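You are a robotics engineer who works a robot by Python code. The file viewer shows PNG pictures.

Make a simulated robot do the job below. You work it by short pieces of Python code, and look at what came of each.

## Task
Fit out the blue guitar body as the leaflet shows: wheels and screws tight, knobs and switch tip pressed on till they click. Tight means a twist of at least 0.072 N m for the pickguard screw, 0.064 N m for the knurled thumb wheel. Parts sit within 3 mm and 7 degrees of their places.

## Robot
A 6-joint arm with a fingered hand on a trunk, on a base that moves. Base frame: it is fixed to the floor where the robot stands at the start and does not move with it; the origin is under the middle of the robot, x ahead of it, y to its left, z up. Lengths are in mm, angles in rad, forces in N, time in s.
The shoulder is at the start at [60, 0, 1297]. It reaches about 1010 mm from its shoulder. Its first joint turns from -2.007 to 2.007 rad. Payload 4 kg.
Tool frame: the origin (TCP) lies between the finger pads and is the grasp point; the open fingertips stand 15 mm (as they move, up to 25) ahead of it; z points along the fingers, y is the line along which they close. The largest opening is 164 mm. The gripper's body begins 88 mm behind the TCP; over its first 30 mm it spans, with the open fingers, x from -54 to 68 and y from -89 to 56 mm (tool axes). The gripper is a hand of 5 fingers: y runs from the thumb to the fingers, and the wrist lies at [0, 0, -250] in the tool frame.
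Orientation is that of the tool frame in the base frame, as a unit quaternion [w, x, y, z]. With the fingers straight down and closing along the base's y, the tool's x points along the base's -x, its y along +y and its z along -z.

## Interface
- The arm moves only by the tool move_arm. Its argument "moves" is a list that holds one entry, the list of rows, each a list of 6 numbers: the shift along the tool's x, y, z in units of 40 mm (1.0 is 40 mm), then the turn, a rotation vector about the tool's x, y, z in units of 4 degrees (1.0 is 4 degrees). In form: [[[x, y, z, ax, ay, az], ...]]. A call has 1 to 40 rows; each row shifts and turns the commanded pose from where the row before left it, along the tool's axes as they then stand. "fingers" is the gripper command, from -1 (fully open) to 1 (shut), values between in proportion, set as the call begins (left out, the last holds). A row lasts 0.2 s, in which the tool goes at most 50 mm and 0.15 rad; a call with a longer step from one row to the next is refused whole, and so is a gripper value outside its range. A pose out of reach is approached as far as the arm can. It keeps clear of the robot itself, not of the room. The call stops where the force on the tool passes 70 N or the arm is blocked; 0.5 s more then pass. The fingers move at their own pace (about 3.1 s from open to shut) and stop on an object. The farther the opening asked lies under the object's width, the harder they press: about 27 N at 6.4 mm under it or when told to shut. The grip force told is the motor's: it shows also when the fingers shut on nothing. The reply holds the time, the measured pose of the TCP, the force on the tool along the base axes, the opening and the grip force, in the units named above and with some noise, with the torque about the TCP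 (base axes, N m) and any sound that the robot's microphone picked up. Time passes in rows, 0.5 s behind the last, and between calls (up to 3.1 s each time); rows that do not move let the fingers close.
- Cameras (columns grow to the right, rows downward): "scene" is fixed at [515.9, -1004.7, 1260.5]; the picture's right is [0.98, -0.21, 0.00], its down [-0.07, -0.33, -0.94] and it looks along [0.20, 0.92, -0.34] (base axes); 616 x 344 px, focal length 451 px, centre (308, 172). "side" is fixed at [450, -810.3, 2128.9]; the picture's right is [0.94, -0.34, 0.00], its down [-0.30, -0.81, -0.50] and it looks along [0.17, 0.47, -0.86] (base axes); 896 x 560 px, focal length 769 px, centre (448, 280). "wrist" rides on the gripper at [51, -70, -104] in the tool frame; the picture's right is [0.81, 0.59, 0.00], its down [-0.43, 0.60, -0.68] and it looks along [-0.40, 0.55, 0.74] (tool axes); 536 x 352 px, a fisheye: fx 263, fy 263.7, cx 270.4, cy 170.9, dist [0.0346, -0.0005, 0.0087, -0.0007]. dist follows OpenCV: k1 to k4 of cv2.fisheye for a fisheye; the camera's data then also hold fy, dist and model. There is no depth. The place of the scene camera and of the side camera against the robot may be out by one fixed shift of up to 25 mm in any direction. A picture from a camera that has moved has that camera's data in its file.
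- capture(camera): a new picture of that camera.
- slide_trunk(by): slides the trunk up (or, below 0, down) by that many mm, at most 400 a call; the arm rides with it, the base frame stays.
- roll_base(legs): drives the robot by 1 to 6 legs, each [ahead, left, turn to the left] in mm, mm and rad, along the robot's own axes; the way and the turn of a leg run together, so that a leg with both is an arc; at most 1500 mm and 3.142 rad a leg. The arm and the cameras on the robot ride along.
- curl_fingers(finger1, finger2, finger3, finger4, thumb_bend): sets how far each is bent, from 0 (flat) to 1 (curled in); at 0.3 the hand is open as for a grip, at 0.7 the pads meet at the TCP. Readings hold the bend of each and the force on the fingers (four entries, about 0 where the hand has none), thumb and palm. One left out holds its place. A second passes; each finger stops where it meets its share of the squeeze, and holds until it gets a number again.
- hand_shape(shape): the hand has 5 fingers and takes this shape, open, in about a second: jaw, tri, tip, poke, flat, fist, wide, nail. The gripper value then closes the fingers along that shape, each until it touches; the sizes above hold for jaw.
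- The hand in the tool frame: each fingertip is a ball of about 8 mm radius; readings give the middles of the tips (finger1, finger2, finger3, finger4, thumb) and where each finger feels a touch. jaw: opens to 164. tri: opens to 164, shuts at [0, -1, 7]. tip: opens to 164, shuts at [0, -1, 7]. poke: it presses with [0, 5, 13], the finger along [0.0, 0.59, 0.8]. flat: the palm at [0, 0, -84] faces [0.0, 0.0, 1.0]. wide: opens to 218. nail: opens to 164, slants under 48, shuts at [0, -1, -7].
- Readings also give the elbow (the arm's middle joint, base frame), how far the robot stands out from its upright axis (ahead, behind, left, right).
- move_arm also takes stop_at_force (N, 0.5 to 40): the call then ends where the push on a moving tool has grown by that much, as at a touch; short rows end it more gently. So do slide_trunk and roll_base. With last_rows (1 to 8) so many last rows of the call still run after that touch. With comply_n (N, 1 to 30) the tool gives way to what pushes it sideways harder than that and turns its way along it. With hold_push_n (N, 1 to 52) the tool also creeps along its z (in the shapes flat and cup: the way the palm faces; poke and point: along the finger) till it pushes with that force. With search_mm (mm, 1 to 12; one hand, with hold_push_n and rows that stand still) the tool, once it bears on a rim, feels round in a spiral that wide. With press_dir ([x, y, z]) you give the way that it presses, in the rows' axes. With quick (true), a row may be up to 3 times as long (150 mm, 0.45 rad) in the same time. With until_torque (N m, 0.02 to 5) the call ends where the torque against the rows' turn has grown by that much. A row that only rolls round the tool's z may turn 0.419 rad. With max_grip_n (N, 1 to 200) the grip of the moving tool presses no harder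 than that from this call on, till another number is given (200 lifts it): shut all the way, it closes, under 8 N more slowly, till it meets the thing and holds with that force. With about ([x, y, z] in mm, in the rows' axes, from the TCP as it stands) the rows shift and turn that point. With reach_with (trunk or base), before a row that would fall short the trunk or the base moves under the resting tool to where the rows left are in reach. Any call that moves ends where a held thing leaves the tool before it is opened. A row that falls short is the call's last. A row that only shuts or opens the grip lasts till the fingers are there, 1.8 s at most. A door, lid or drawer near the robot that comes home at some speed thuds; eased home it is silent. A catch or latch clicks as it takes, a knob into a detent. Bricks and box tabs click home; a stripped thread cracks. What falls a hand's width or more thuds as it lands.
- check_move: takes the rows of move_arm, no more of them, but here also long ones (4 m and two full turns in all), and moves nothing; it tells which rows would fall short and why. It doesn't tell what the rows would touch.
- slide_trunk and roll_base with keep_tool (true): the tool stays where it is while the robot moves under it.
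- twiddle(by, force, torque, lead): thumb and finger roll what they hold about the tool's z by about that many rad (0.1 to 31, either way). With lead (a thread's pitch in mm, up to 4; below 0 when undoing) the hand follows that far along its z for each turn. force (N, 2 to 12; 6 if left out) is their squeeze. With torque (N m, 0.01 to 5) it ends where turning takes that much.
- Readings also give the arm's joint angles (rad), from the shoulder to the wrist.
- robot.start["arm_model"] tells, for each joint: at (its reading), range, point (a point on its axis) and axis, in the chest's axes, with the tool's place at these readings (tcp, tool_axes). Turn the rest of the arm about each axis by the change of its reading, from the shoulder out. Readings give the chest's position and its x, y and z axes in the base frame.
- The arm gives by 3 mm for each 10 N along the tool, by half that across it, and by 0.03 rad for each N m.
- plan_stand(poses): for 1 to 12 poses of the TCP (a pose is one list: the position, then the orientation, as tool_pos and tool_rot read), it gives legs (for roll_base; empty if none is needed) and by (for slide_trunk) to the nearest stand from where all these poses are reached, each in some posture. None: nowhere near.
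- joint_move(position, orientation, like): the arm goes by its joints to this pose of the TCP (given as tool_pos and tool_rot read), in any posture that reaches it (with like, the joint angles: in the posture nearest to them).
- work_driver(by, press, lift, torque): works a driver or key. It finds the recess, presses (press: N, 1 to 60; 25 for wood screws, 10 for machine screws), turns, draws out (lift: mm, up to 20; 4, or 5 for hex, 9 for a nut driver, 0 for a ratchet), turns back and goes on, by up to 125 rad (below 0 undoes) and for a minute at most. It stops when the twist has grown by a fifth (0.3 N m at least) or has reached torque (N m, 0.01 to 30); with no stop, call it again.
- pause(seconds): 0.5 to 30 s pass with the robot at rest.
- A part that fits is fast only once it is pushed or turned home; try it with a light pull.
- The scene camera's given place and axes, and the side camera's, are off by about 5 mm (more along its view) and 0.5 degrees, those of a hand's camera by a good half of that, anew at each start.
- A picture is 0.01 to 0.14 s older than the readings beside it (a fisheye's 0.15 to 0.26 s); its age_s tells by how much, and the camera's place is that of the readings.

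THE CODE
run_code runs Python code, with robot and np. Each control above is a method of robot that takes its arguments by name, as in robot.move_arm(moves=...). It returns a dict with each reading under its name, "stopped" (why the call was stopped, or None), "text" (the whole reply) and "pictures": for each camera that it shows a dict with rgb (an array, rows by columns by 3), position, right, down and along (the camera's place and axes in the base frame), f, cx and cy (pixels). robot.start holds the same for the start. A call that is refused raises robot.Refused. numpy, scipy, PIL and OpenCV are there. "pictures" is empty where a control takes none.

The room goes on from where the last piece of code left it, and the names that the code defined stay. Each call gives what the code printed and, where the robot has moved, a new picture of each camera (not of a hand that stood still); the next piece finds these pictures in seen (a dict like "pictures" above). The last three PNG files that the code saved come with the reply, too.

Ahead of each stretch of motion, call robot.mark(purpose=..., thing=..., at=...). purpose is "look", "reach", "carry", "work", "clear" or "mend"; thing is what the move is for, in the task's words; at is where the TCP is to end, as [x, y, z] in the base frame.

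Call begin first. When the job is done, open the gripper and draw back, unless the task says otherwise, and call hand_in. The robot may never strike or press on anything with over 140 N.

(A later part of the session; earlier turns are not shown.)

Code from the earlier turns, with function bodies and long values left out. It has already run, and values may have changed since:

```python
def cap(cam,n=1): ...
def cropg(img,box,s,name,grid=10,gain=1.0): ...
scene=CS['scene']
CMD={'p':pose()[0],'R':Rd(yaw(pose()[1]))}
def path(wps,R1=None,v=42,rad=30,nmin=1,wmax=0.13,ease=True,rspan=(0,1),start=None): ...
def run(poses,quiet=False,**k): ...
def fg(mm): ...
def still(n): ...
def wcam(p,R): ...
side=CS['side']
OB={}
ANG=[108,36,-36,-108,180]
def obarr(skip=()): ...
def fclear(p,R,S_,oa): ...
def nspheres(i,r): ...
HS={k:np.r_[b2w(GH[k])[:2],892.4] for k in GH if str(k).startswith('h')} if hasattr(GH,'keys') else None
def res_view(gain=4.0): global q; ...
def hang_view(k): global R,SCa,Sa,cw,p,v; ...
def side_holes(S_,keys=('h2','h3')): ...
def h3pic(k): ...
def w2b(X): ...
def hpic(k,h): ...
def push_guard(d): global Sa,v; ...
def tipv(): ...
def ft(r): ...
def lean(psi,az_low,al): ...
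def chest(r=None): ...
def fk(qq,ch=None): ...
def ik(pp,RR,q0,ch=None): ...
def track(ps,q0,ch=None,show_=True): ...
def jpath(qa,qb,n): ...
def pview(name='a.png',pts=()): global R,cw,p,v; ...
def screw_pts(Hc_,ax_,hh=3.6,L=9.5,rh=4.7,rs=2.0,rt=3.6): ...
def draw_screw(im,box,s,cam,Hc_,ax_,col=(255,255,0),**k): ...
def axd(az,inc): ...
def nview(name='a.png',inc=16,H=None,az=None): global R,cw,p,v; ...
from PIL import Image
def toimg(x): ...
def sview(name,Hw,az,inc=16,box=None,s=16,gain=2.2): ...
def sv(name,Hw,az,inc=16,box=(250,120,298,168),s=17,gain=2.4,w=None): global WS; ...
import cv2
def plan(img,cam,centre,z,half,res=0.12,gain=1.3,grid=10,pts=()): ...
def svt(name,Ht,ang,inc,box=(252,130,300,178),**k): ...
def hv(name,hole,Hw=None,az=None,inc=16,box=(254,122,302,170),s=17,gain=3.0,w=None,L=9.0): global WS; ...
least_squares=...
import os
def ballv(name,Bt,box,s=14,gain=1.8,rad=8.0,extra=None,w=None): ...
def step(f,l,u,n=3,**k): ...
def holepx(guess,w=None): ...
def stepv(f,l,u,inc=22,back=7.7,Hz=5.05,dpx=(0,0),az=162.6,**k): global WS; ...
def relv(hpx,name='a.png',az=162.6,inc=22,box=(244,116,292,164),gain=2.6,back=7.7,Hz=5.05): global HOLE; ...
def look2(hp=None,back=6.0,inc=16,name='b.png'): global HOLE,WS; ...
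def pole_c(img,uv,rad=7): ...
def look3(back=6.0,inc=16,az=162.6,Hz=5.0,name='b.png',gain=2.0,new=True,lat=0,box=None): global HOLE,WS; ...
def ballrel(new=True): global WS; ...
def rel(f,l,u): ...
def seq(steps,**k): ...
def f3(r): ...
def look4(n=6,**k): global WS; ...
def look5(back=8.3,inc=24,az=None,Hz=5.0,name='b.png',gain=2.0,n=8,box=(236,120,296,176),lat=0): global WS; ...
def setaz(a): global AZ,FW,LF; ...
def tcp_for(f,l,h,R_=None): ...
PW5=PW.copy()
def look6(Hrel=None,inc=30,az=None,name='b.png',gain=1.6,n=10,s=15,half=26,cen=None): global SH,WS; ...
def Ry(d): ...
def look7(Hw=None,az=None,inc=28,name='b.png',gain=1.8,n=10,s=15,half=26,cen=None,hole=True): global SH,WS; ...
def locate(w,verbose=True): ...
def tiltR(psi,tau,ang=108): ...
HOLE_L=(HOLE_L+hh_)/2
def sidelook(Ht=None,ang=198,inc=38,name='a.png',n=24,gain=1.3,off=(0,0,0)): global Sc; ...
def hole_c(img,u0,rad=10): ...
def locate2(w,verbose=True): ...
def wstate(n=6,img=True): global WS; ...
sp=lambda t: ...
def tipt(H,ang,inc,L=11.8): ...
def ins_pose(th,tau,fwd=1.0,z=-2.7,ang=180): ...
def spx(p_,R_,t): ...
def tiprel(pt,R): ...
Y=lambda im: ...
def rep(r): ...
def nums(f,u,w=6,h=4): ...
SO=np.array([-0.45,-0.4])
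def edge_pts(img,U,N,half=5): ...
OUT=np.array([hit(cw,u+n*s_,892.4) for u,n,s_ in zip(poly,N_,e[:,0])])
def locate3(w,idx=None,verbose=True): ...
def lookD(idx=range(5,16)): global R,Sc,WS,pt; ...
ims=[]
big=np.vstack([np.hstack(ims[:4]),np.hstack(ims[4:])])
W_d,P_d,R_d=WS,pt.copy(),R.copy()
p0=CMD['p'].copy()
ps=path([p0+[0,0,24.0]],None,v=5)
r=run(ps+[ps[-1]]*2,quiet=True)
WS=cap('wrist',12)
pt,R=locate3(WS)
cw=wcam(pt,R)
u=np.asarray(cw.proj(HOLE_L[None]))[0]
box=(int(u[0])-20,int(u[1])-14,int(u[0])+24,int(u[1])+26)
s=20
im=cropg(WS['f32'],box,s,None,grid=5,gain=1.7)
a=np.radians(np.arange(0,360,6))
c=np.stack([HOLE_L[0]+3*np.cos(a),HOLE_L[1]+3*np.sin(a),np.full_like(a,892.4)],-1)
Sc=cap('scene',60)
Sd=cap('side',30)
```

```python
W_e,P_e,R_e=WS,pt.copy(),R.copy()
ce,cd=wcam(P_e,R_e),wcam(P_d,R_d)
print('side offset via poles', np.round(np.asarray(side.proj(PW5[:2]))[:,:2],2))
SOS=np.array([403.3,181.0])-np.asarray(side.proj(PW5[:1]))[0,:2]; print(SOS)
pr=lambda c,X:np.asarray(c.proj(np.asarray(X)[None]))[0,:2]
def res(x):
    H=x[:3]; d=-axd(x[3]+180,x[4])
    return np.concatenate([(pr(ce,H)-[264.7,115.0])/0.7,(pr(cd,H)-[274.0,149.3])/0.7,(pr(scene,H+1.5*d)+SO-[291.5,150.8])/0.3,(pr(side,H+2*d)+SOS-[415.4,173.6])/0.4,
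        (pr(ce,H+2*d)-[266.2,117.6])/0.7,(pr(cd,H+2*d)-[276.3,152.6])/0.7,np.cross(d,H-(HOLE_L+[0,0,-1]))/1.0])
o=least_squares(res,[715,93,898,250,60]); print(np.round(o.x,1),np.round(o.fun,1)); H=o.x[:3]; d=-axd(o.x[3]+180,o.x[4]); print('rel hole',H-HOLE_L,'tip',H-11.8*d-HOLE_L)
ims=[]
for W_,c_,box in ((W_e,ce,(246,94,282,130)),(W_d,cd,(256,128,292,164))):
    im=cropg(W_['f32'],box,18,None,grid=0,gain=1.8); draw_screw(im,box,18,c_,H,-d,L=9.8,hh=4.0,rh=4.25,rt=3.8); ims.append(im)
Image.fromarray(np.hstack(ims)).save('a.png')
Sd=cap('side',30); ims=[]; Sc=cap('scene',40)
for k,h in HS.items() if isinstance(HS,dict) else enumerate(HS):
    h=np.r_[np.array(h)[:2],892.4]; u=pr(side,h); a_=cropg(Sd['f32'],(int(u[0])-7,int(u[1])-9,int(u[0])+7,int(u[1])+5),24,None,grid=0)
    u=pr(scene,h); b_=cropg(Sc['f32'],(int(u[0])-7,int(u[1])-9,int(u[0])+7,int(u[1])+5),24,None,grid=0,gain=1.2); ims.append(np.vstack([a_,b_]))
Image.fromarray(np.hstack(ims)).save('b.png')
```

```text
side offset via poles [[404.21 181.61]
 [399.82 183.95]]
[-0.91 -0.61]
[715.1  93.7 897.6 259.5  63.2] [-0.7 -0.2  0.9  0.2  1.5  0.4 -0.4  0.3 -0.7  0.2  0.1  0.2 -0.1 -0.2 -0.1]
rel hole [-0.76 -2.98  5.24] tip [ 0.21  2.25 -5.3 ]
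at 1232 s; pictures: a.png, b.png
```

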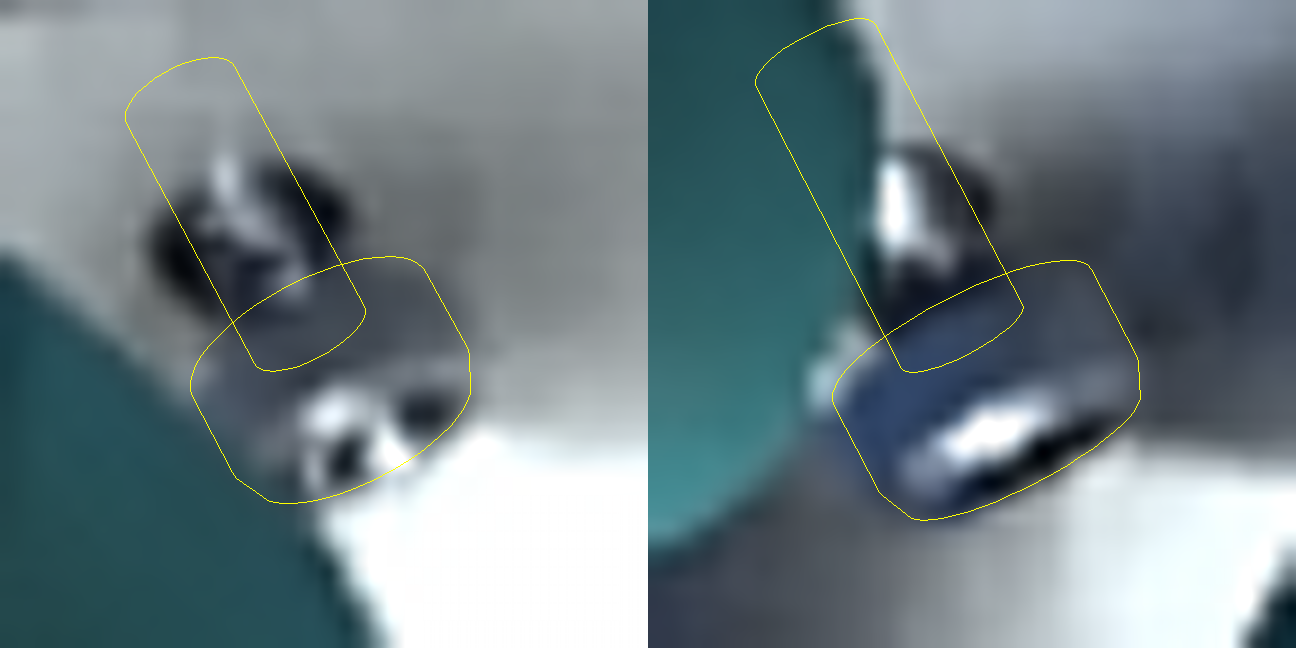

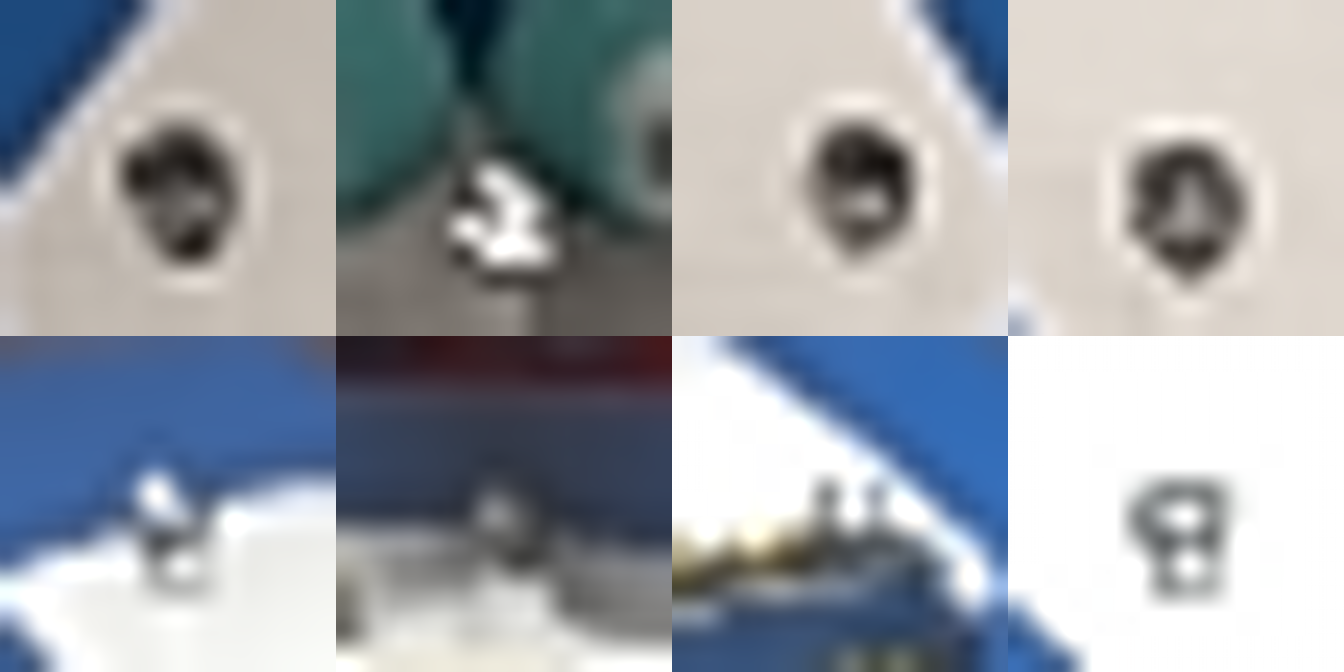

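```python
print({k:OB[k] for k in ('body','pk1','pk2','sc1')})
oa=obarr(('body','strip','rails','pegs'))
def spare_s(i,r=106,z=-3.5):
    d=np.array([np.sin(np.radians(ANG[i])),np.cos(np.radians(ANG[i]))]); return np.array([[*(d*r),z,8.0]])
out=[]
for th in range(60,150,8):
    for tau,ang in ((0,180),(4,180),(8,180),(4,150),(8,150),(4,120),(6,108)):
        R_=tiltR(th-270,-tau,ang)
        # pinch centre (ball level) on the hole's axis; lowest nail 1.5 over the guard
        zs=[ (R_@nspheres(i,11.5)[0,:3])[2] for i in (4,1,2)]
        z=892.4+1.5+7.5-min(zs); c=R_@np.array([0,0,-7.5]); p_=np.array([HOLE_L[0]-c[0],HOLE_L[1]-c[1],z])
        cl=min(fclear(p_,R_,nspheres(i,r_),oa) for i in (4,1,2) for r_ in (11,17))
        f1=p_+R_@spare_s(0)[0,:3]; f4=p_+R_@spare_s(3)[0,:3]
        print(th,tau,ang,'z',round(z,1),'balls',np.round(np.array(zs)+z,1),cl,'f1',np.round(f1-[0,0,8]),'f4',np.round(f4-[0,0,8]))
```

```text
.  74. 888.] f4 [645. 175. 888.]
60 8 180 z 896.1 balls [901.4 904.3 904.3] (-5.2, 'pk1') f1 [819.  74. 887.] f4 [644. 175. 887.]
60 4 150 z 895.1 balls [901.4 902.4 902.9] (-7.0, 'pk1') f1 [819.  74. 885.] f4 [645. 175. 892.]
60 8 150 z 895.9 balls [901.4 903.4 904.4] (-4.8, 'pk1') f1 [818.  74. 880.] f4 [645. 175. 894.]
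60 4 120 z 894.8 balls [901.4 901.7 902.5] (-7.4, 'pk1') f1 [819.  75. 883.] f4 [645. 176. 895.]
60 6 108 z 894.8 balls [901.4 901.4 902.7] (-7.0, 'pk1') f1 [819.  75. 879.] f4 [645. 175. 899.]
68 0 180 z 894.4 balls [901.4 901.4 901.4] (-9.2, 'pk1') f1 [822.  89. 890.] f4 [635. 165. 890.]
68 4 180 z 895.2 balls [901.4 902.9 902.9] (-7.2, 'pk1') f1 [821.  89. 888.] f4 [634. 165. 888.]
68 8 180 z 896.1 balls [901.4 904.3 904.3] (-5.2, 'pk1') f1 [821.  89. 887.] f4 [634. 164. 887.]
68 4 150 z 895.1 balls [901.4 902.4 902.9] (-7.0, 'pk1') f1 [821.  89. 885.] f4 [634. 165. 892.]
68 8 150 z 895.9 balls [901.4 903.4 904.4] (-4.8, 'pk1') f1 [821.  89. 880.] f4 [634. 165. 894.]
68 4 120 z 894.8 balls [901.4 901.7 902.5] (-7.4, 'pk1') f1 [821.  89. 883.] f4 [635. 165. 895.]
68 6 108 z 894.8 balls [901.4 901.4 902.7] (-7.0, 'pk1') f1 [821.  89. 879.] f4 [635. 165. 899.]
76 0 180 z 894.4 balls [901.4 901.4 901.4] (-8.4, 'pk1') f1 [822. 104. 890.] f4 [626. 153. 890.]
76 4 180 z 895.2 balls [901.4 902.9 902.9] (-7.2, 'pk1') f1 [821. 104. 888.] f4 [626. 153. 888.]
76 8 180 z 896.1 balls [901.4 904.3 904.3] (-5.1, 'pk1') f1 [821. 103. 887.] f4 [626. 152. 887.]
76 4 150 z 895.1 balls [901.4 902.4 902.9] (-7.0, 'pk1') f1 [821. 104. 885.] f4 [626. 153. 892.]
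76 8 150 z 895.9 balls [901.4 903.4 904.4] (-4.8, 'pk1') f1 [821. 103. 880.] f4 [626. 153. 894.]
76 4 120 z 894.8 balls [901.4 901.7 902.5] (-7.4, 'pk1') f1 [821. 104. 883.] f4 [626. 153. 895.]
76 6 108 z 894.8 balls [901.4 901.4 902.7] (-7.0, 'pk1') f1 [821. 104. 879.] f4 [626. 153. 899.]
84 0 180 z 894.4 balls [901.4 901.4 901.4] (-8.4, 'pk1') f1 [820. 119. 890.] f4 [619. 140. 890.]
84 4 180 z 895.2 balls [901.4 902.9 902.9] (-6.0, 'pk1') f1 [819. 118. 888.] f4 [619. 139. 888.]
84 8 180 z 896.1 balls [901.4 904.3 904.3] (-4.4, 'pk1') f1 [819. 118. 887.] f4 [619. 139. 887.]
84 4 150 z 895.1 balls [901.4 902.4 902.9] (-5.8, 'pk1') f1 [819. 118. 885.] f4 [619. 140. 892.]
84 8 150 z 895.9 balls [901.4 903.4 904.4] (-4.1, 'pk1') f1 [819. 118. 880.] f4 [619. 140. 894.]
84 4 120 z 894.8 balls [901.4 901.7 902.5] (-6.2, 'pk1') f1 [819. 119. 883.] f4 [619. 140. 895.]
84 6 108 z 894.8 balls [901.4 901.4 902.7] (-5.7, 'pk1') f1 [819. 119. 879.] f4 [619. 140. 899.]
92 0 180 z 894.4 balls [901.4 901.4 901.4] (-5.0, 'pk1') f1 [815. 133. 890.] f4 [614. 126. 890.]
92 4 180 z 895.2 balls [901.4 902.9 902.9] (-4.3, 'pk1') f1 [815. 133. 888.] f4 [614. 126. 888.]
92 8 180 z 896.1 balls [901.4 904.3 904.3] (-2.7, 'pk1') f1 [815. 132. 887.] f4 [614. 125. 887.]
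92 4 150 z 895.1 balls [901.4 902.4 902.9] (-4.1, 'pk1') f1 [815. 133. 885.] f4 [614. 126. 892.]
92 8 150 z 895.9 balls [901.4 903.4 904.4] (-2.3, 'pk1') f1 [815. 132. 880.] f4 [614. 126. 894.]
92 4 120 z 894.8 balls [901.4 901.7 902.5] (-4.3, 'pk1') f1 [815. 133. 883.] f4 [614. 126. 895.]
92 6 108 z 894.8 balls [901.4 901.4 902.7] (-3.9, 'pk1') f1 [814. 133. 879.] f4 [614. 126. 899.]
100 0 180 z 894.4 balls [901.4 901.4 901.4] (-1.2, 'pk1') f1 [809. 146. 890.] f4 [611. 111. 890.]
100 4 180 z 895.2 balls [901.4 902.9 902.9] (-0.9, 'pk1') f1 [809. 146. 888.] f4 [611. 111. 888.]
100 8 180 z 896.1 balls [901.4 904.3 904.3] (-0.1, 'pk1') f1 [810. 146. 887.] f4 [611. 111. 887.]
100 4 150 z 895.1 balls [901.4 902.4 902.9] (-0.8, 'pk1') f1 [809. 146. 885.] f4 [611. 111. 892.]
100 8 150 z 895.9 balls [901.4 903.4 904.4] (0.2, 'pk1') f1 [809. 145. 880.] f4 [611. 111. 894.]
100 4 120 z 894.8 balls [901.4 901.7 902.5] (-0.8, 'pk1') f1 [809. 146. 883.] f4 [611. 111. 895.]
100 6 108 z 894.8 balls [901.4 901.4 902.7] (-0.6, 'pk1') f1 [809. 146. 879.] f4 [611. 112. 899.]
108 0 180 z 894.4 balls [901.4 901.4 901.4] (2.4, 'pk1') f1 [802. 159. 890.] f4 [610.  97. 890.]
108 4 180 z 895.2 balls [901.4 902.9 902.9] (2.4, 'pk1') f1 [802. 159. 888.] f4 [610.  96. 888.]
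108 8 180 z 896.1 balls [901.4 904.3 904.3] (2.8, 'pk1') f1 [802. 158. 887.] f4 [610.  96. 887.]
108 4 150 z 895.1 balls [901.4 902.4 902.9] (2.5, 'pk1') f1 [801. 159. 885.] f4 [610.  97. 892.]
108 8 150 z 895.9 balls [901.4 903.4 904.4] (3.0, 'pk1') f1 [801. 158. 880.] f4 [610.  96. 894.]
108 4 120 z 894.8 balls [901.4 901.7 902.5] (2.4, 'pk1') f1 [801. 159. 883.] f4 [610.  97. 895.]
108 6 108 z 894.8 balls [901.4 901.4 902.7] (2.6, 'pk1') f1 [801. 158. 879.] f4 [610.  97. 899.]
116 0 180 z 894.4 balls [901.4 901.4 901.4] (5.4, 'pk1') f1 [792. 170. 890.] f4 [611.  82. 890.]
116 4 180 z 895.2 balls [901.4 902.9 902.9] (5.4, 'pk1') f1 [792. 170. 888.] f4 [611.  82. 888.]
116 8 180 z 896.1 balls [901.4 904.3 904.3] (5.7, 'pk1') f1 [792. 170. 887.] f4 [611.  81. 887.]
116 4 150 z 895.1 balls [901.4 902.4 902.9] (5.5, 'pk1') f1 [792. 170. 885.] f4 [611.  82. 892.]
116 8 150 z 895.9 balls [901.4 903.4 904.4] (5.7, 'pk1') f1 [792. 169. 880.] f4 [611.  82. 894.]
116 4 120 z 894.8 balls [901.4 901.7 902.5] (5.5, 'pk1') f1 [792. 170. 883.] f4 [611.  82. 895.]
116 6 108 z 894.8 balls [901.4 901.4 902.7] (5.6, 'pk1') f1 [791. 170. 879.] f4 [611.  82. 899.]
124 0 180 z 894.4 balls [901.4 901.4 901.4] (8.0, 'pk1') f1 [781. 180. 890.] f4 [614.  68. 890.]
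124 4 180 z 895.2 balls [901.4 902.9 902.9] (7.9, 'pk1') f1 [781. 180. 888.] f4 [614.  67. 888.]
124 8 180 z 896.1 balls [901.4 904.3 904.3] (8.0, 'pk1') f1 [782. 180. 887.] f4 [614.  67. 887.]
124 4 150 z 895.1 balls [901.4 902.4 902.9] (8.0, 'pk1') f1 [781. 180. 885.] f4 [614.  67. 892.]
124 8 150 z 895.9 balls [901.4 903.4 904.4] (8.1, 'pk1') f1 [781. 179. 880.] f4 [614.  67. 894.]
124 4 120 z 894.8 balls [901.4 901.7 902.5] (8.0, 'pk1') f1 [781. 180. 883.] f4 [614.  67. 895.]
124 6 108 z 894.8 balls [901.4 901.4 902.7] (8.0, 'pk1') f1 [780. 179. 879.] f4 [614.  68. 899.]
132 0 180 z 894.4 balls [901.4 901.4 901.4] (10.0, 'pk1') f1 [769. 189. 890.] f4 [619.  54. 890.]
132 4 180 z 895.2 balls [901.4 902.9 902.9] (10.0, 'pk1') f1 [769. 188. 888.] f4 [619.  53. 888.]
132 8 180 z 896.1 balls [901.4 904.3 904.3] (10.0, 'pk1') f1 [769. 188. 887.] f4 [620.  53. 887.]
132 4 150 z 895.1 balls [901.4 902.4 902.9] (10.0, 'pk1') f1 [769. 188. 885.] f4 [619.  53. 892.]
132 8 150 z 895.9 balls [901.4 903.4 904.4] (10.0, 'pk1') f1 [769. 187. 880.] f4 [619.  53. 894.]
132 4 120 z 894.8 balls [901.4 901.7 902.5] (10.0, 'pk1') f1 [769. 188. 883.] f4 [619.  54. 895.]
132 6 108 z 894.8 balls [901.4 901.4 902.7] (10.0, 'pk1') f1 [768. 188. 879.] f4 [619.  54. 899.]
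140 0 180 z 894.4 balls [901.4 901.4 901.4] (9.8, 'pk1') f1 [756. 195. 890.] f4 [626.  41. 890.]
140 4 180 z 895.2 balls [901.4 902.9 902.9] (9.8, 'pk1') f1 [756. 195. 888.] f4 [626.  40. 888.]
140 8 180 z 896.1 balls [901.4 904.3 904.3] (9.8, 'pk1') f1 [756. 194. 887.] f4 [627.  40. 887.]
140 4 150 z 895.1 balls [901.4 902.4 902.9] (9.8, 'pk1') f1 [756. 195. 885.] f4 [626.  40. 892.]
140 8 150 z 895.9 balls [901.4 903.4 904.4] (9.8, 'pk1') f1 [756. 194. 880.] f4 [626.  40. 894.]
140 4 120 z 894.8 balls [901.4 901.7 902.5] (9.8, 'pk1') f1 [755. 194. 883.] f4 [626.  40. 895.]
140 6 108 z 894.8 balls [901.4 901.4 902.7] (9.8, 'pk1') f1 [755. 194. 879.] f4 [626.  41. 899.]
148 0 180 z 894.4 balls [901.4 901.4 901.4] (7.7, 'pk1') f1 [741. 200. 890.] f4 [635.  29. 890.]
148 4 180 z 895.2 balls [901.4 902.9 902.9] (7.7, 'pk1') f1 [742. 199. 888.] f4 [635.  28. 888.]
148 8 180 z 896.1 balls [901.4 904.3 904.3] (7.7, 'pk1') f1 [742. 199. 887.] f4 [635.  28. 887.]
148 4 150 z 895.1 balls [901.4 902.4 902.9] (7.7, 'pk1') f1 [742. 199. 885.] f4 [635.  28. 892.]
148 8 150 z 895.9 balls [901.4 903.4 904.4] (7.6, 'pk1') f1 [742. 198. 880.] f4 [635.  28. 894.]
148 4 120 z 894.8 balls [901.4 901.7 902.5] (7.7, 'pk1') f1 [741. 199. 883.] f4 [635.  28. 895.]
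148 6 108 z 894.8 balls [901.4 901.4 902.7] (7.6, 'pk1') f1 [741. 199. 879.] f4 [635.  29. 899.]
at 1232 s; pictures: none, as the robot has not moved
```

```python
RU=tiltR(112-270,3,216)
for i in range(5):
    s_=nspheres(i,11.5)[0,:3] if i in (1,2,4) else spare_s(i)[0,:3]; print(i,np.round(RU@s_,1))
c=RU@np.array([0,0,-7.5]); pU=np.array([HOLE_L[0]-c[0],HOLE_L[1]-c[1],893.2]); print(pU, min(fclear(pU,RU,nspheres(i,r_),oa) for i in (4,1,2) for r_ in (11,15,20)))
print('true-CMD',pt-CMD['p'])
robot.mark(purpose='mend',thing='pickguard screw (stand it upright)',at=list(np.round(pU)))
tgt=pU+[0,0,14]-np.array([1.0,0.5,-2.8])
ps=path([[tgt[0],tgt[1],CMD['p'][2]-4],tgt],RU,v=5,rad=8,wmax=0.1,rspan=(0,0.65))
r=run(ps+[ps[-1]]*2,quiet=True,fingers=fg(23)); rep(r)
def lookU(idx,Hh=None,dd=None):
    global WS,pt,R,cw
    WS=cap('wrist',12); pt,R=locate3(WS,list(idx)); cw=wcam(pt,R); print('tcp-pU',np.round(pt-pU,2))
    box=(205,75,365,195); im=cropg(WS['f32'],box,6,None,grid=10,gain=1.5)
    for j,q in enumerate(np.asarray(cw.proj(np.vstack([OUT,HOLE_L])))[:,:2]):
        c_=(int((q[0]+.5-box[0])*6),int((q[1]+.5-box[1])*6)); cv2.circle(im,c_,3,(255,0,0),1); cv2.putText(im,str(j),c_,0,0.4,(255,255,0),1)
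    Image.fromarray(im).save('b.png')
    u=pr(cw,HOLE_L); box=(int(u[0])-20,int(u[1])-12,int(u[0])+20,int(u[1])+28); s=14
    im=cropg(WS['f32'],box,s,None,grid=5,gain=1.8); im0=im.copy()
    draw_screw(im,box,s,cw,HOLE_L+[0,0,6.5],np.array([0,0,-1.]),L=4.5,hh=4.0,rh=4.25,rt=3.8,col=(0,255,0))
    if Hh is not None: draw_screw(im,box,s,cw,Hh,-dd,L=4.5,hh=4.0,rh=4.25,rt=3.8)
    Image.fromarray(np.hstack([im,im0])).save('a.png')
lookU(range(4,13),H,d)
```

```text
0 [81.3 68.1  1.8]
1 [10.  -6.3  6.4]
2 [ -2.5 -11.3   6.8]
3 [-105.5   -7.6    8. ]
4 [-4.  10.5  7.5]
[715.49  96.93 893.2 ] (4.0, 'pk1')
true-CMD [ 0.48  0.2  -2.  ]
1235.7 [713.8, 98.2, 909.6] gap 23.3 ff [0.0, 0.1, 0.0, 0.1, 0.0, 0.0] touch None F [-0.8, 0.3, -1.1] None []
code603:7: RuntimeWarning: invalid value encountered in scalar divide
  out.append(((w*s[lo:hi]).sum()/w.sum(),dv[k]))
Traceback (most recent call last):
  File "code616", line 22, in <module>
    lookU(range(4,13),H,d)
    ~~~~~^^^^^^^^^^^^^^^^^
  File "code616", line 12, in lookU
    WS=cap('wrist',12); pt,R=locate3(WS,list(idx)); cw=wcam(pt,R); print('tcp-pU',np.round(pt-pU,2))
                             ~~~~~~~^^^^^^^^^^^^^^
  File "code603", line 20, in locate3
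    o=least_squares(fn,d[:2],loss='soft_l1',f_scale=0.3); d=np.r_[o.x,0]
ValueError: Residuals are not finite in the initial point.
at 1236 s; pictures: scene, wrist, side
```

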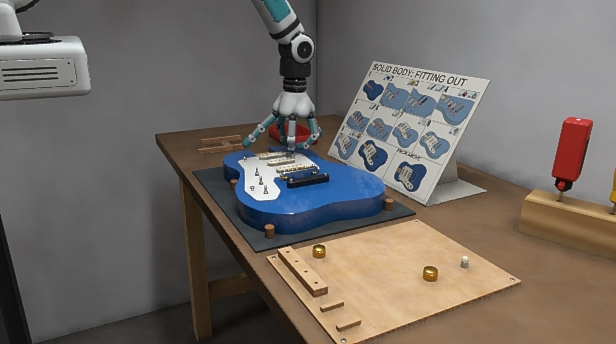

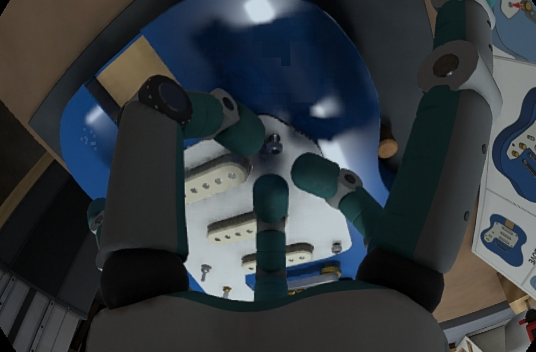

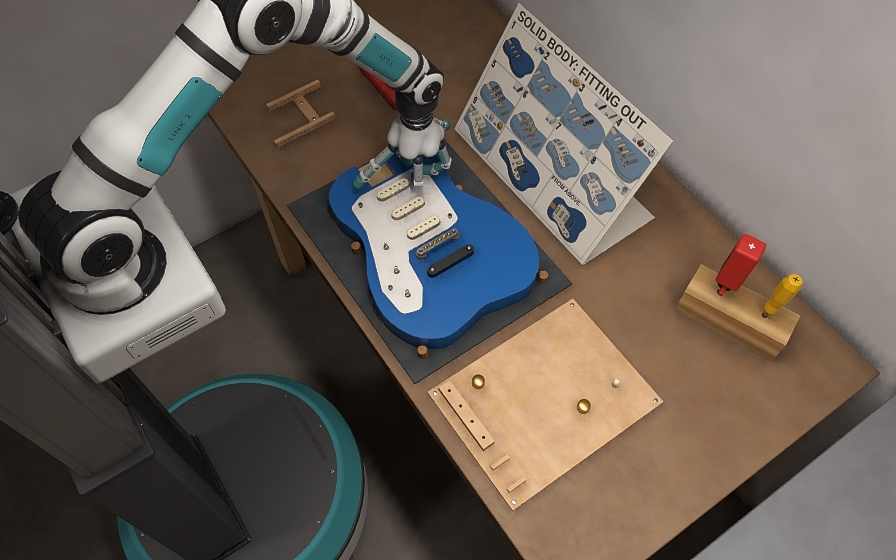

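```python
print(locate(WS)[0]-pU)
lookU(range(2,8),H,d)
print('poles',locate(WS)[0]-pU, 'true-CMD',pt-CMD['p'])
```

```text
shift [ 1.21 -1.06 -0.23] rms 0.11 [0, 1, 2, 3]
[-0.48  0.21 16.17]
shift [ 1.05 -0.65  0.  ] res [ 0.  -0.1 -0.3 -0.2  0.3  0.5]
tcp-pU [-0.63  0.61 16.  ]
shift [ 1.19 -1.1  -0.27] rms 0.11 [0, 1, 2, 3]
poles [-0.49  0.17 16.13] true-CMD [ 0.37  1.11 -0.8 ]
at 1236 s; pictures: b.png, a.png
```

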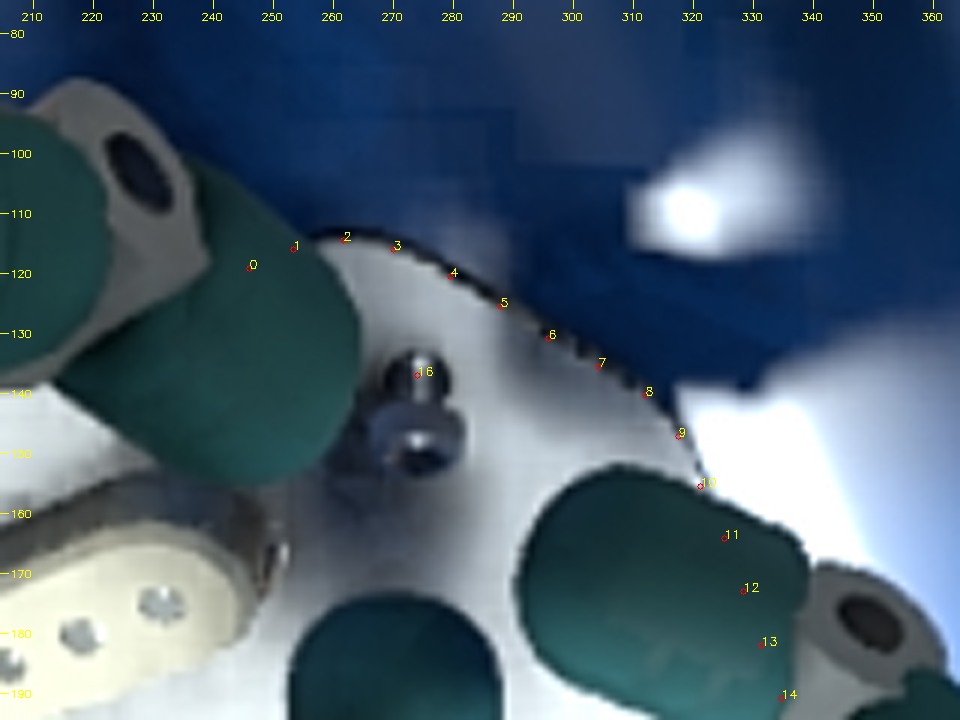

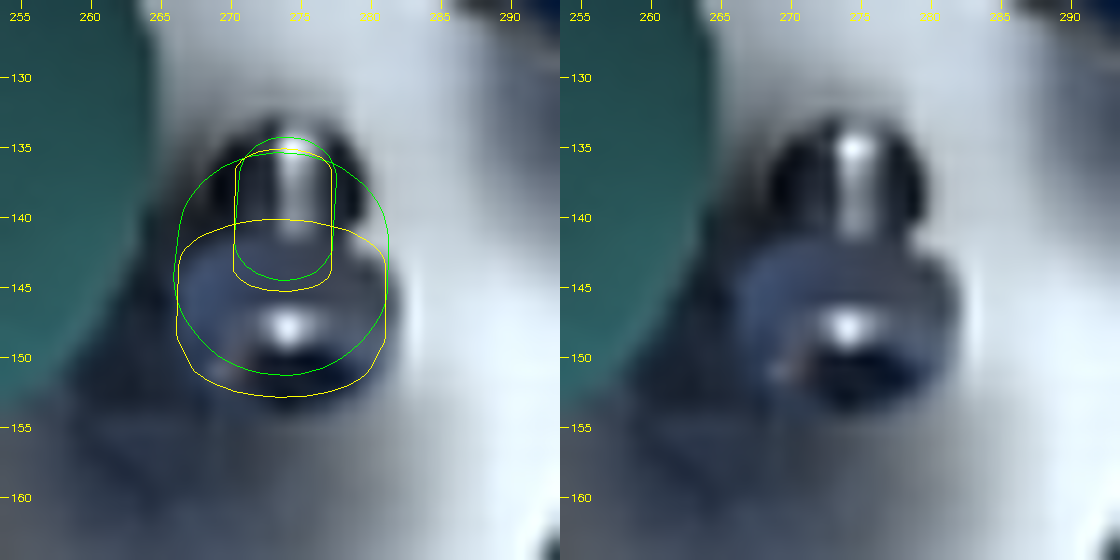

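```python
p0=CMD['p'].copy()
ps=path([p0+[0.3,-0.4,-15.6]],None,v=2.6)
r=run(ps+[ps[-1]]*2,quiet=True); rep(r)
lookU(range(2,8),H,d); print('poles',locate(WS)[0]-pU)
```

```text
1238.0 [715.7, 97.8, 892.5] gap 23.8 ff [0.0, 2.8, 0.7, 0.0, 0.0, 0.0] touch [None, [10.5, 16.1, -1.0], [-10.9, 16.0, -0.3], None, None] F [-0.1, -0.5, 5.1] None []
shift [ 5.97 -8.12  0.  ] res [-0.1  0.4 -1.5  0.5  0.2 -1.8]
tcp-pU [ 6.19 -7.25 -1.1 ]
shift [-0.38 -2.33 -0.18] rms 0.1 [0, 1, 2]
poles [-0.17 -1.47 -0.88]
at 1238 s; pictures: scene, wrist, side, b.png, a.png
```

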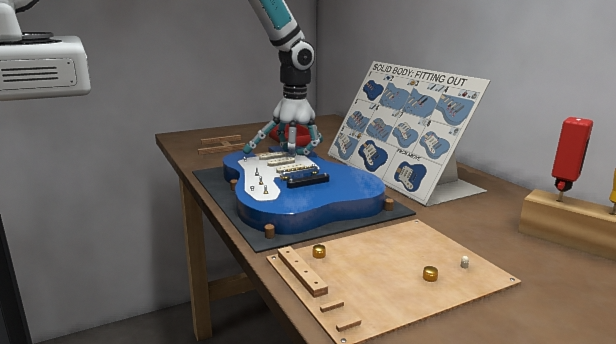

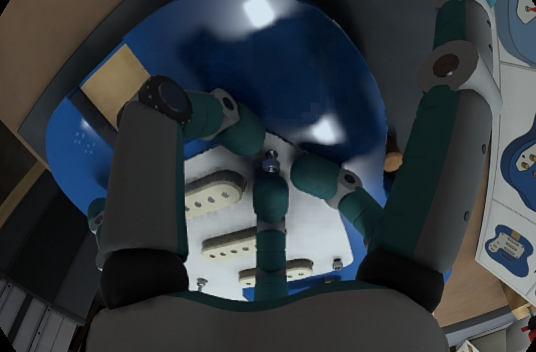

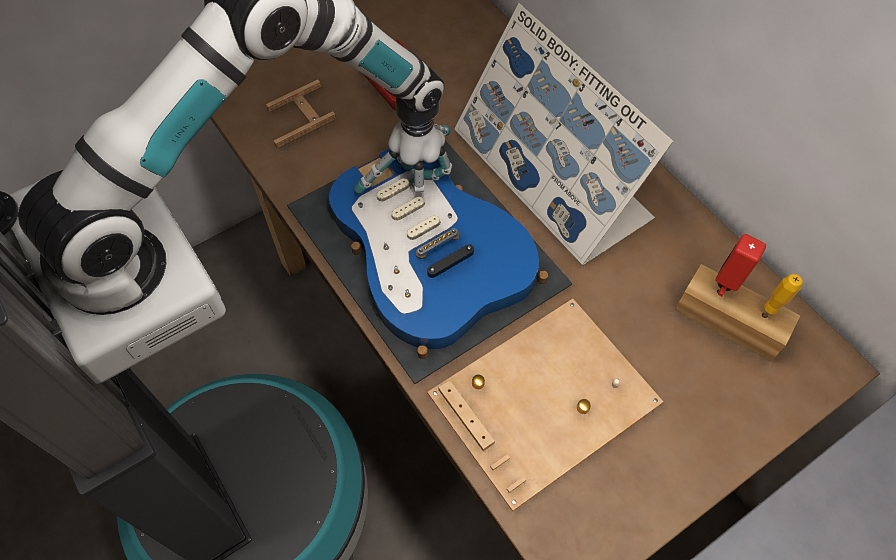

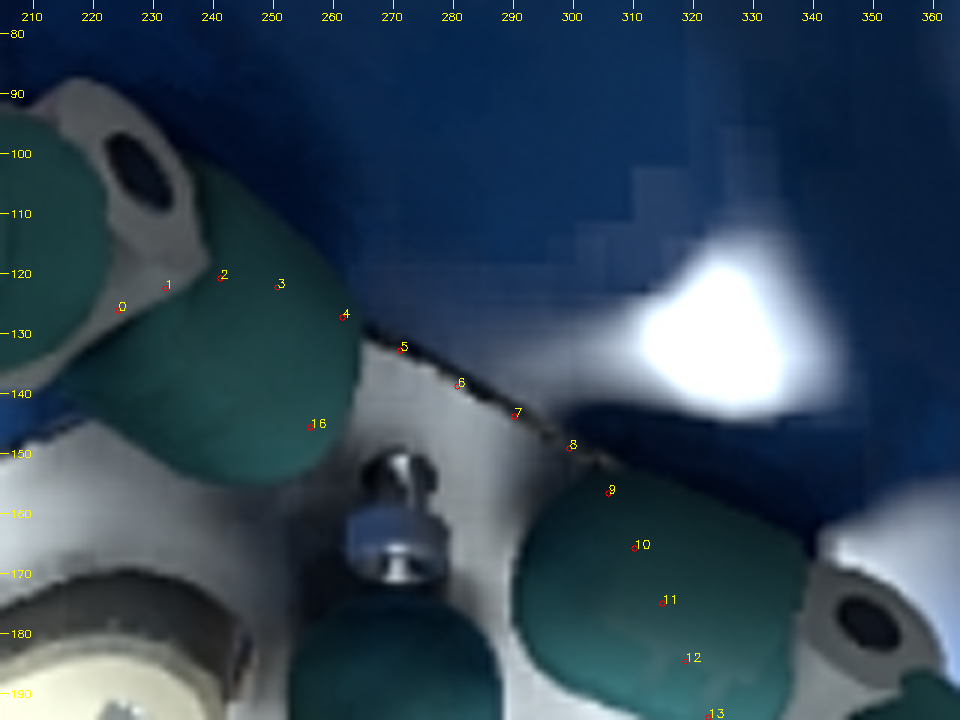

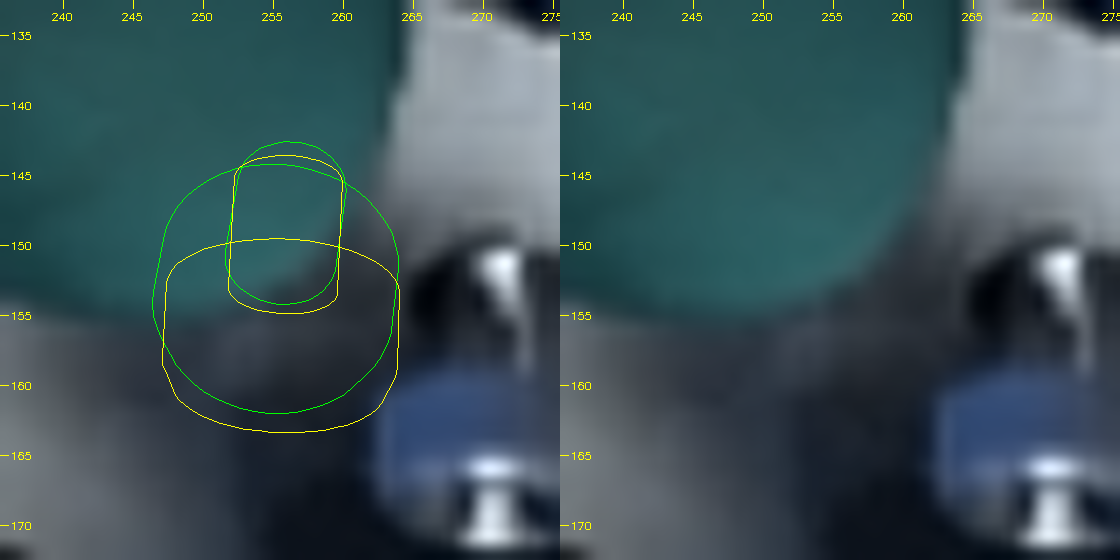

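```python
def lookU(Hh=None,dd=None):
    global WS,pt,R,cw
    WS=cap('wrist',12); pt,R=locate(WS); cw=wcam(pt,R); print('tcp-pU',np.round(pt-pU,2))
    u=pr(cw,HOLE_L); box=(int(u[0])-24,int(u[1])-16,int(u[0])+24,int(u[1])+32); s=14
    im=cropg(WS['f32'],box,s,None,grid=5,gain=1.8); im0=im.copy()
    draw_screw(im,box,s,cw,HOLE_L+[0,0,6.5],np.array([0,0,-1.]),L=4.5,hh=4.0,rh=4.25,rt=3.8,col=(0,255,0))
    if Hh is not None: draw_screw(im,box,s,cw,Hh,-dd,L=4.5,hh=4.0,rh=4.25,rt=3.8)
    Image.fromarray(np.hstack([im,im0])).save('a.png')
p0=CMD['p'].copy()
ps=[(p0+np.array([0.1,1.0,1.5])*k/2,CMD['R']) for k in (1,2)]
r=run(ps+[ps[-1]],quiet=True); rep(r)
lookU(H,d)
```

```text
1238.7 [714.4, 98.1, 894.7] gap 23.3 ff [0.0, 2.2, 0.0, 0.0, 0.0, 0.1] touch [None, [10.5, 16.6, 0.1], None, None, None] F [0.1, -1.4, 2.6] None []
shift [ 1.1  -1.13 -0.36] rms 0.19 [0, 1, 2]
tcp-pU [0.02 0.03 1.14]
at 1239 s; pictures: scene, wrist, side, a.png
```

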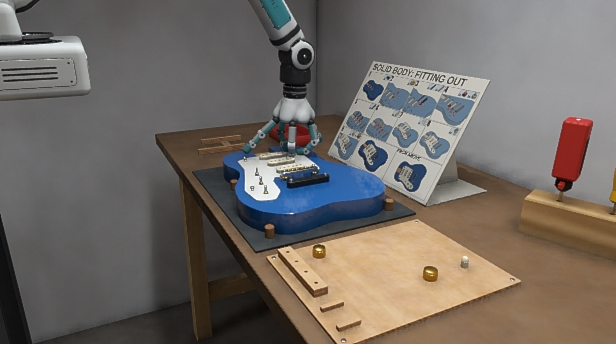

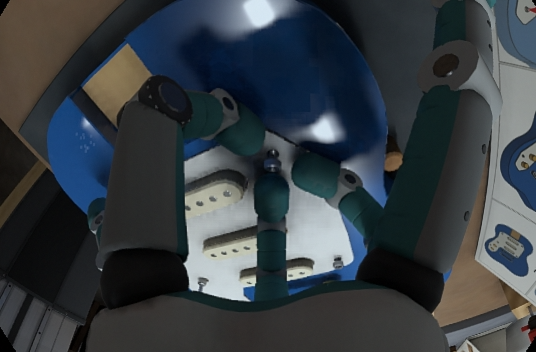

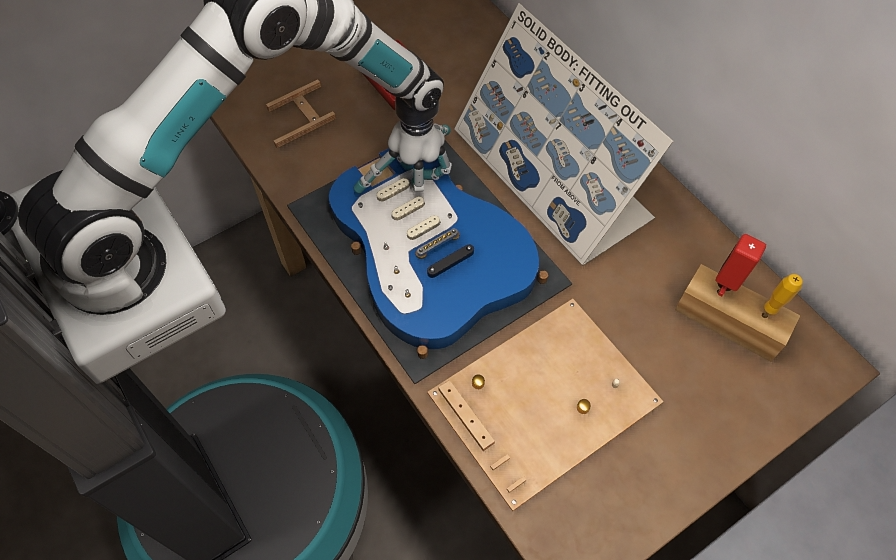

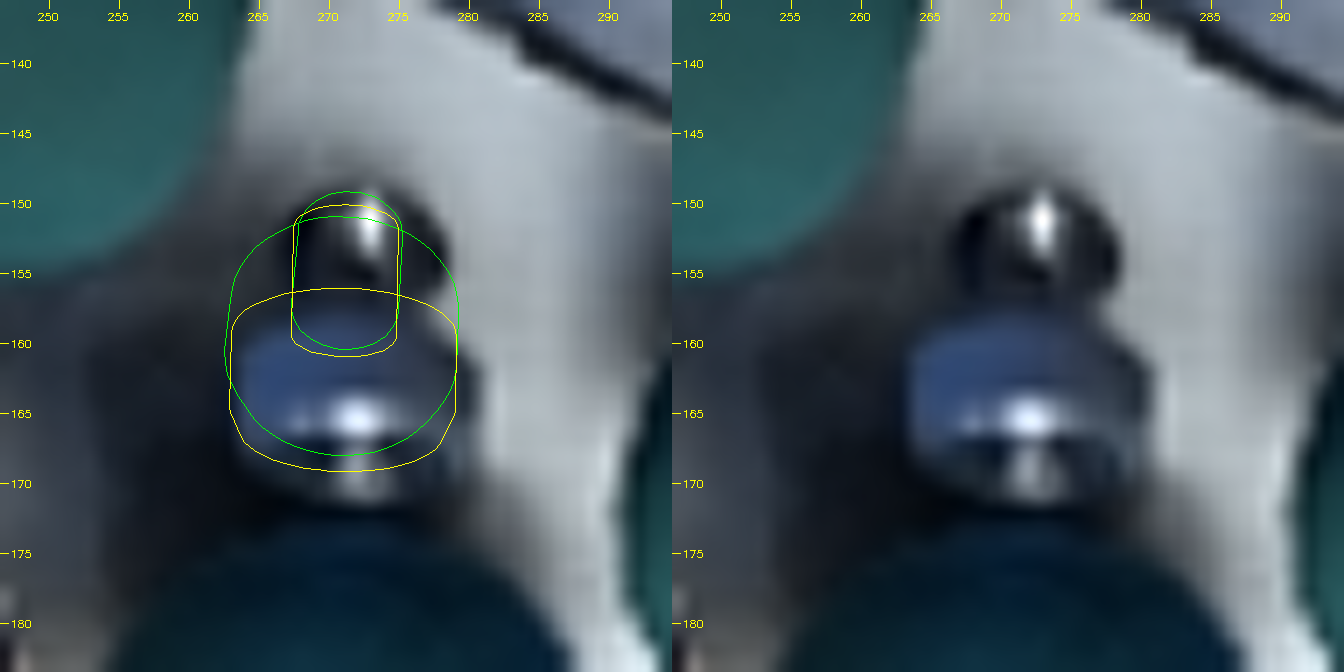

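```python
p0=CMD['p'].copy()
ps=[(p0+np.array([0,0,0.7]),CMD['R'])]*5
r=run(ps,quiet=True,fingers=fg(7.5),max_grip_n=5); rep(r); print(r['fingertips'])
lookU(H,d)
```

```text
1240.9 [715.5, 99.1, 893.4] gap 6.6 ff [0.0, 0.5, 0.6, 0.2, 0.4, 0.0] touch [None, [1.5, 6.0, -6.2], [-2.2, 4.5, -5.2], None, [-1.3, -4.8, -5.9]] F [0.2, 0.3, 0.6] None []
[[102.3, -32.6, -2.1], [5.9, 9.0, -7.7], [-5.9, 7.7, -9.1], [-100.0, -33.4, -0.7], [0.0, -10.5, -7.6]]
shift [-0.1  -3.22  0.01] rms 0.08 [0, 1]
tcp-pU [-0.09 -1.05  0.21]
at 1241 s; pictures: scene, wrist, side, a.png
```

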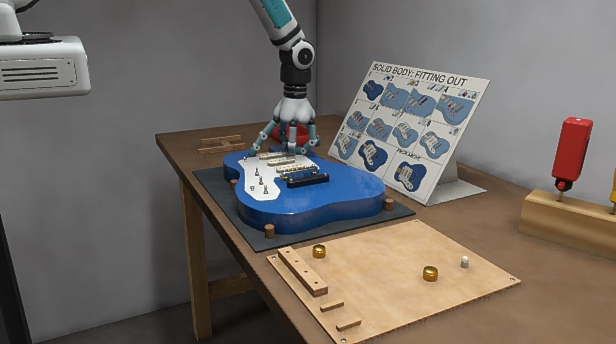

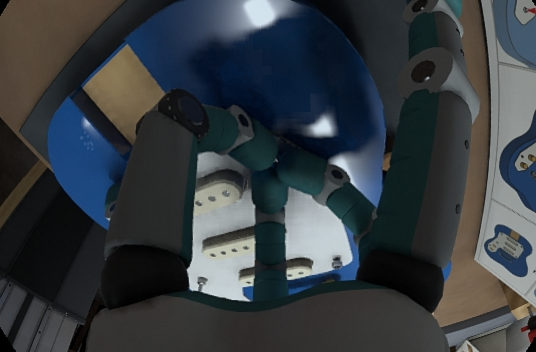

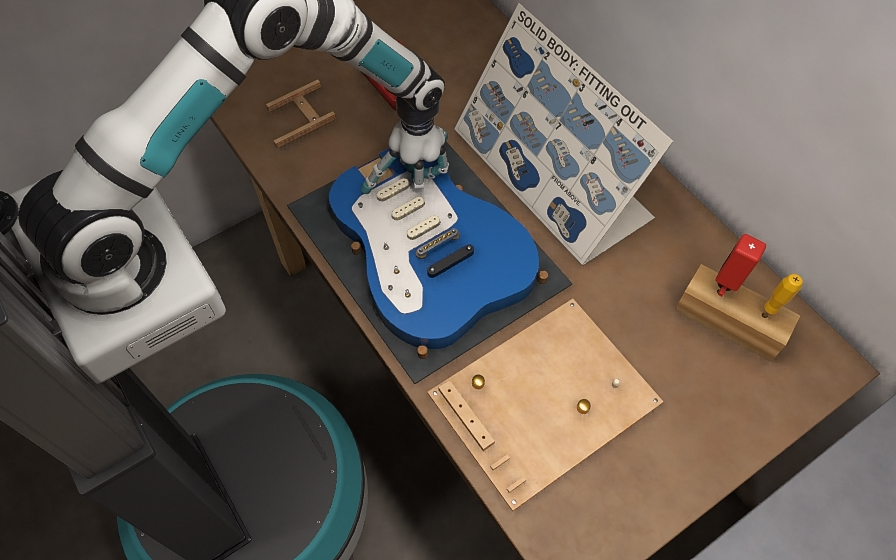

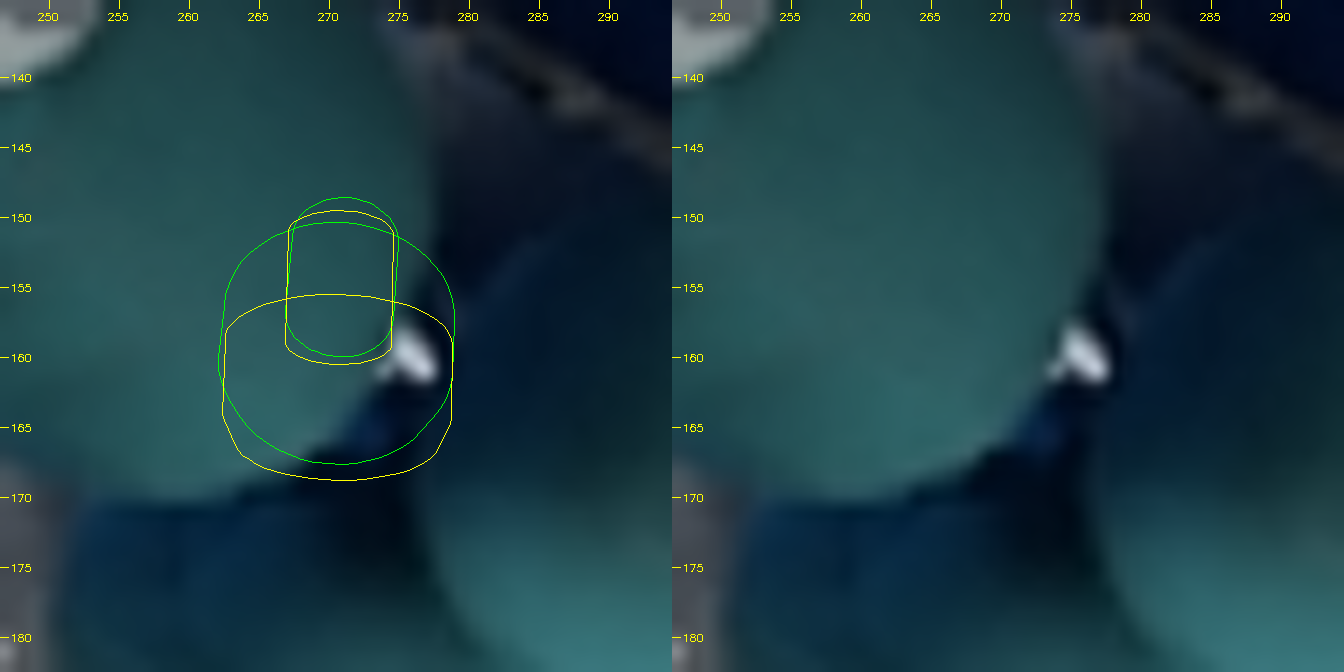

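```python
robot.mark(purpose='clear',thing='pickguard screw',at=[715,97,894])
r=run(still(4),quiet=True,fingers=fg(22)); rep(r)
lookU(H,d)
```

```text
1242.8 [715.5, 99.1, 893.3] gap 21.7 ff [0.1, 0.0, 0.1, 0.1, 0.1, 0.1] touch None F [0.2, -0.3, 0.7] None []
shift [ 0.07 -3.03  0.03] rms 0.04 [0, 1, 2]
tcp-pU [ 0.08 -0.86  0.13]
at 1243 s; pictures: scene, wrist, side, a.png
```

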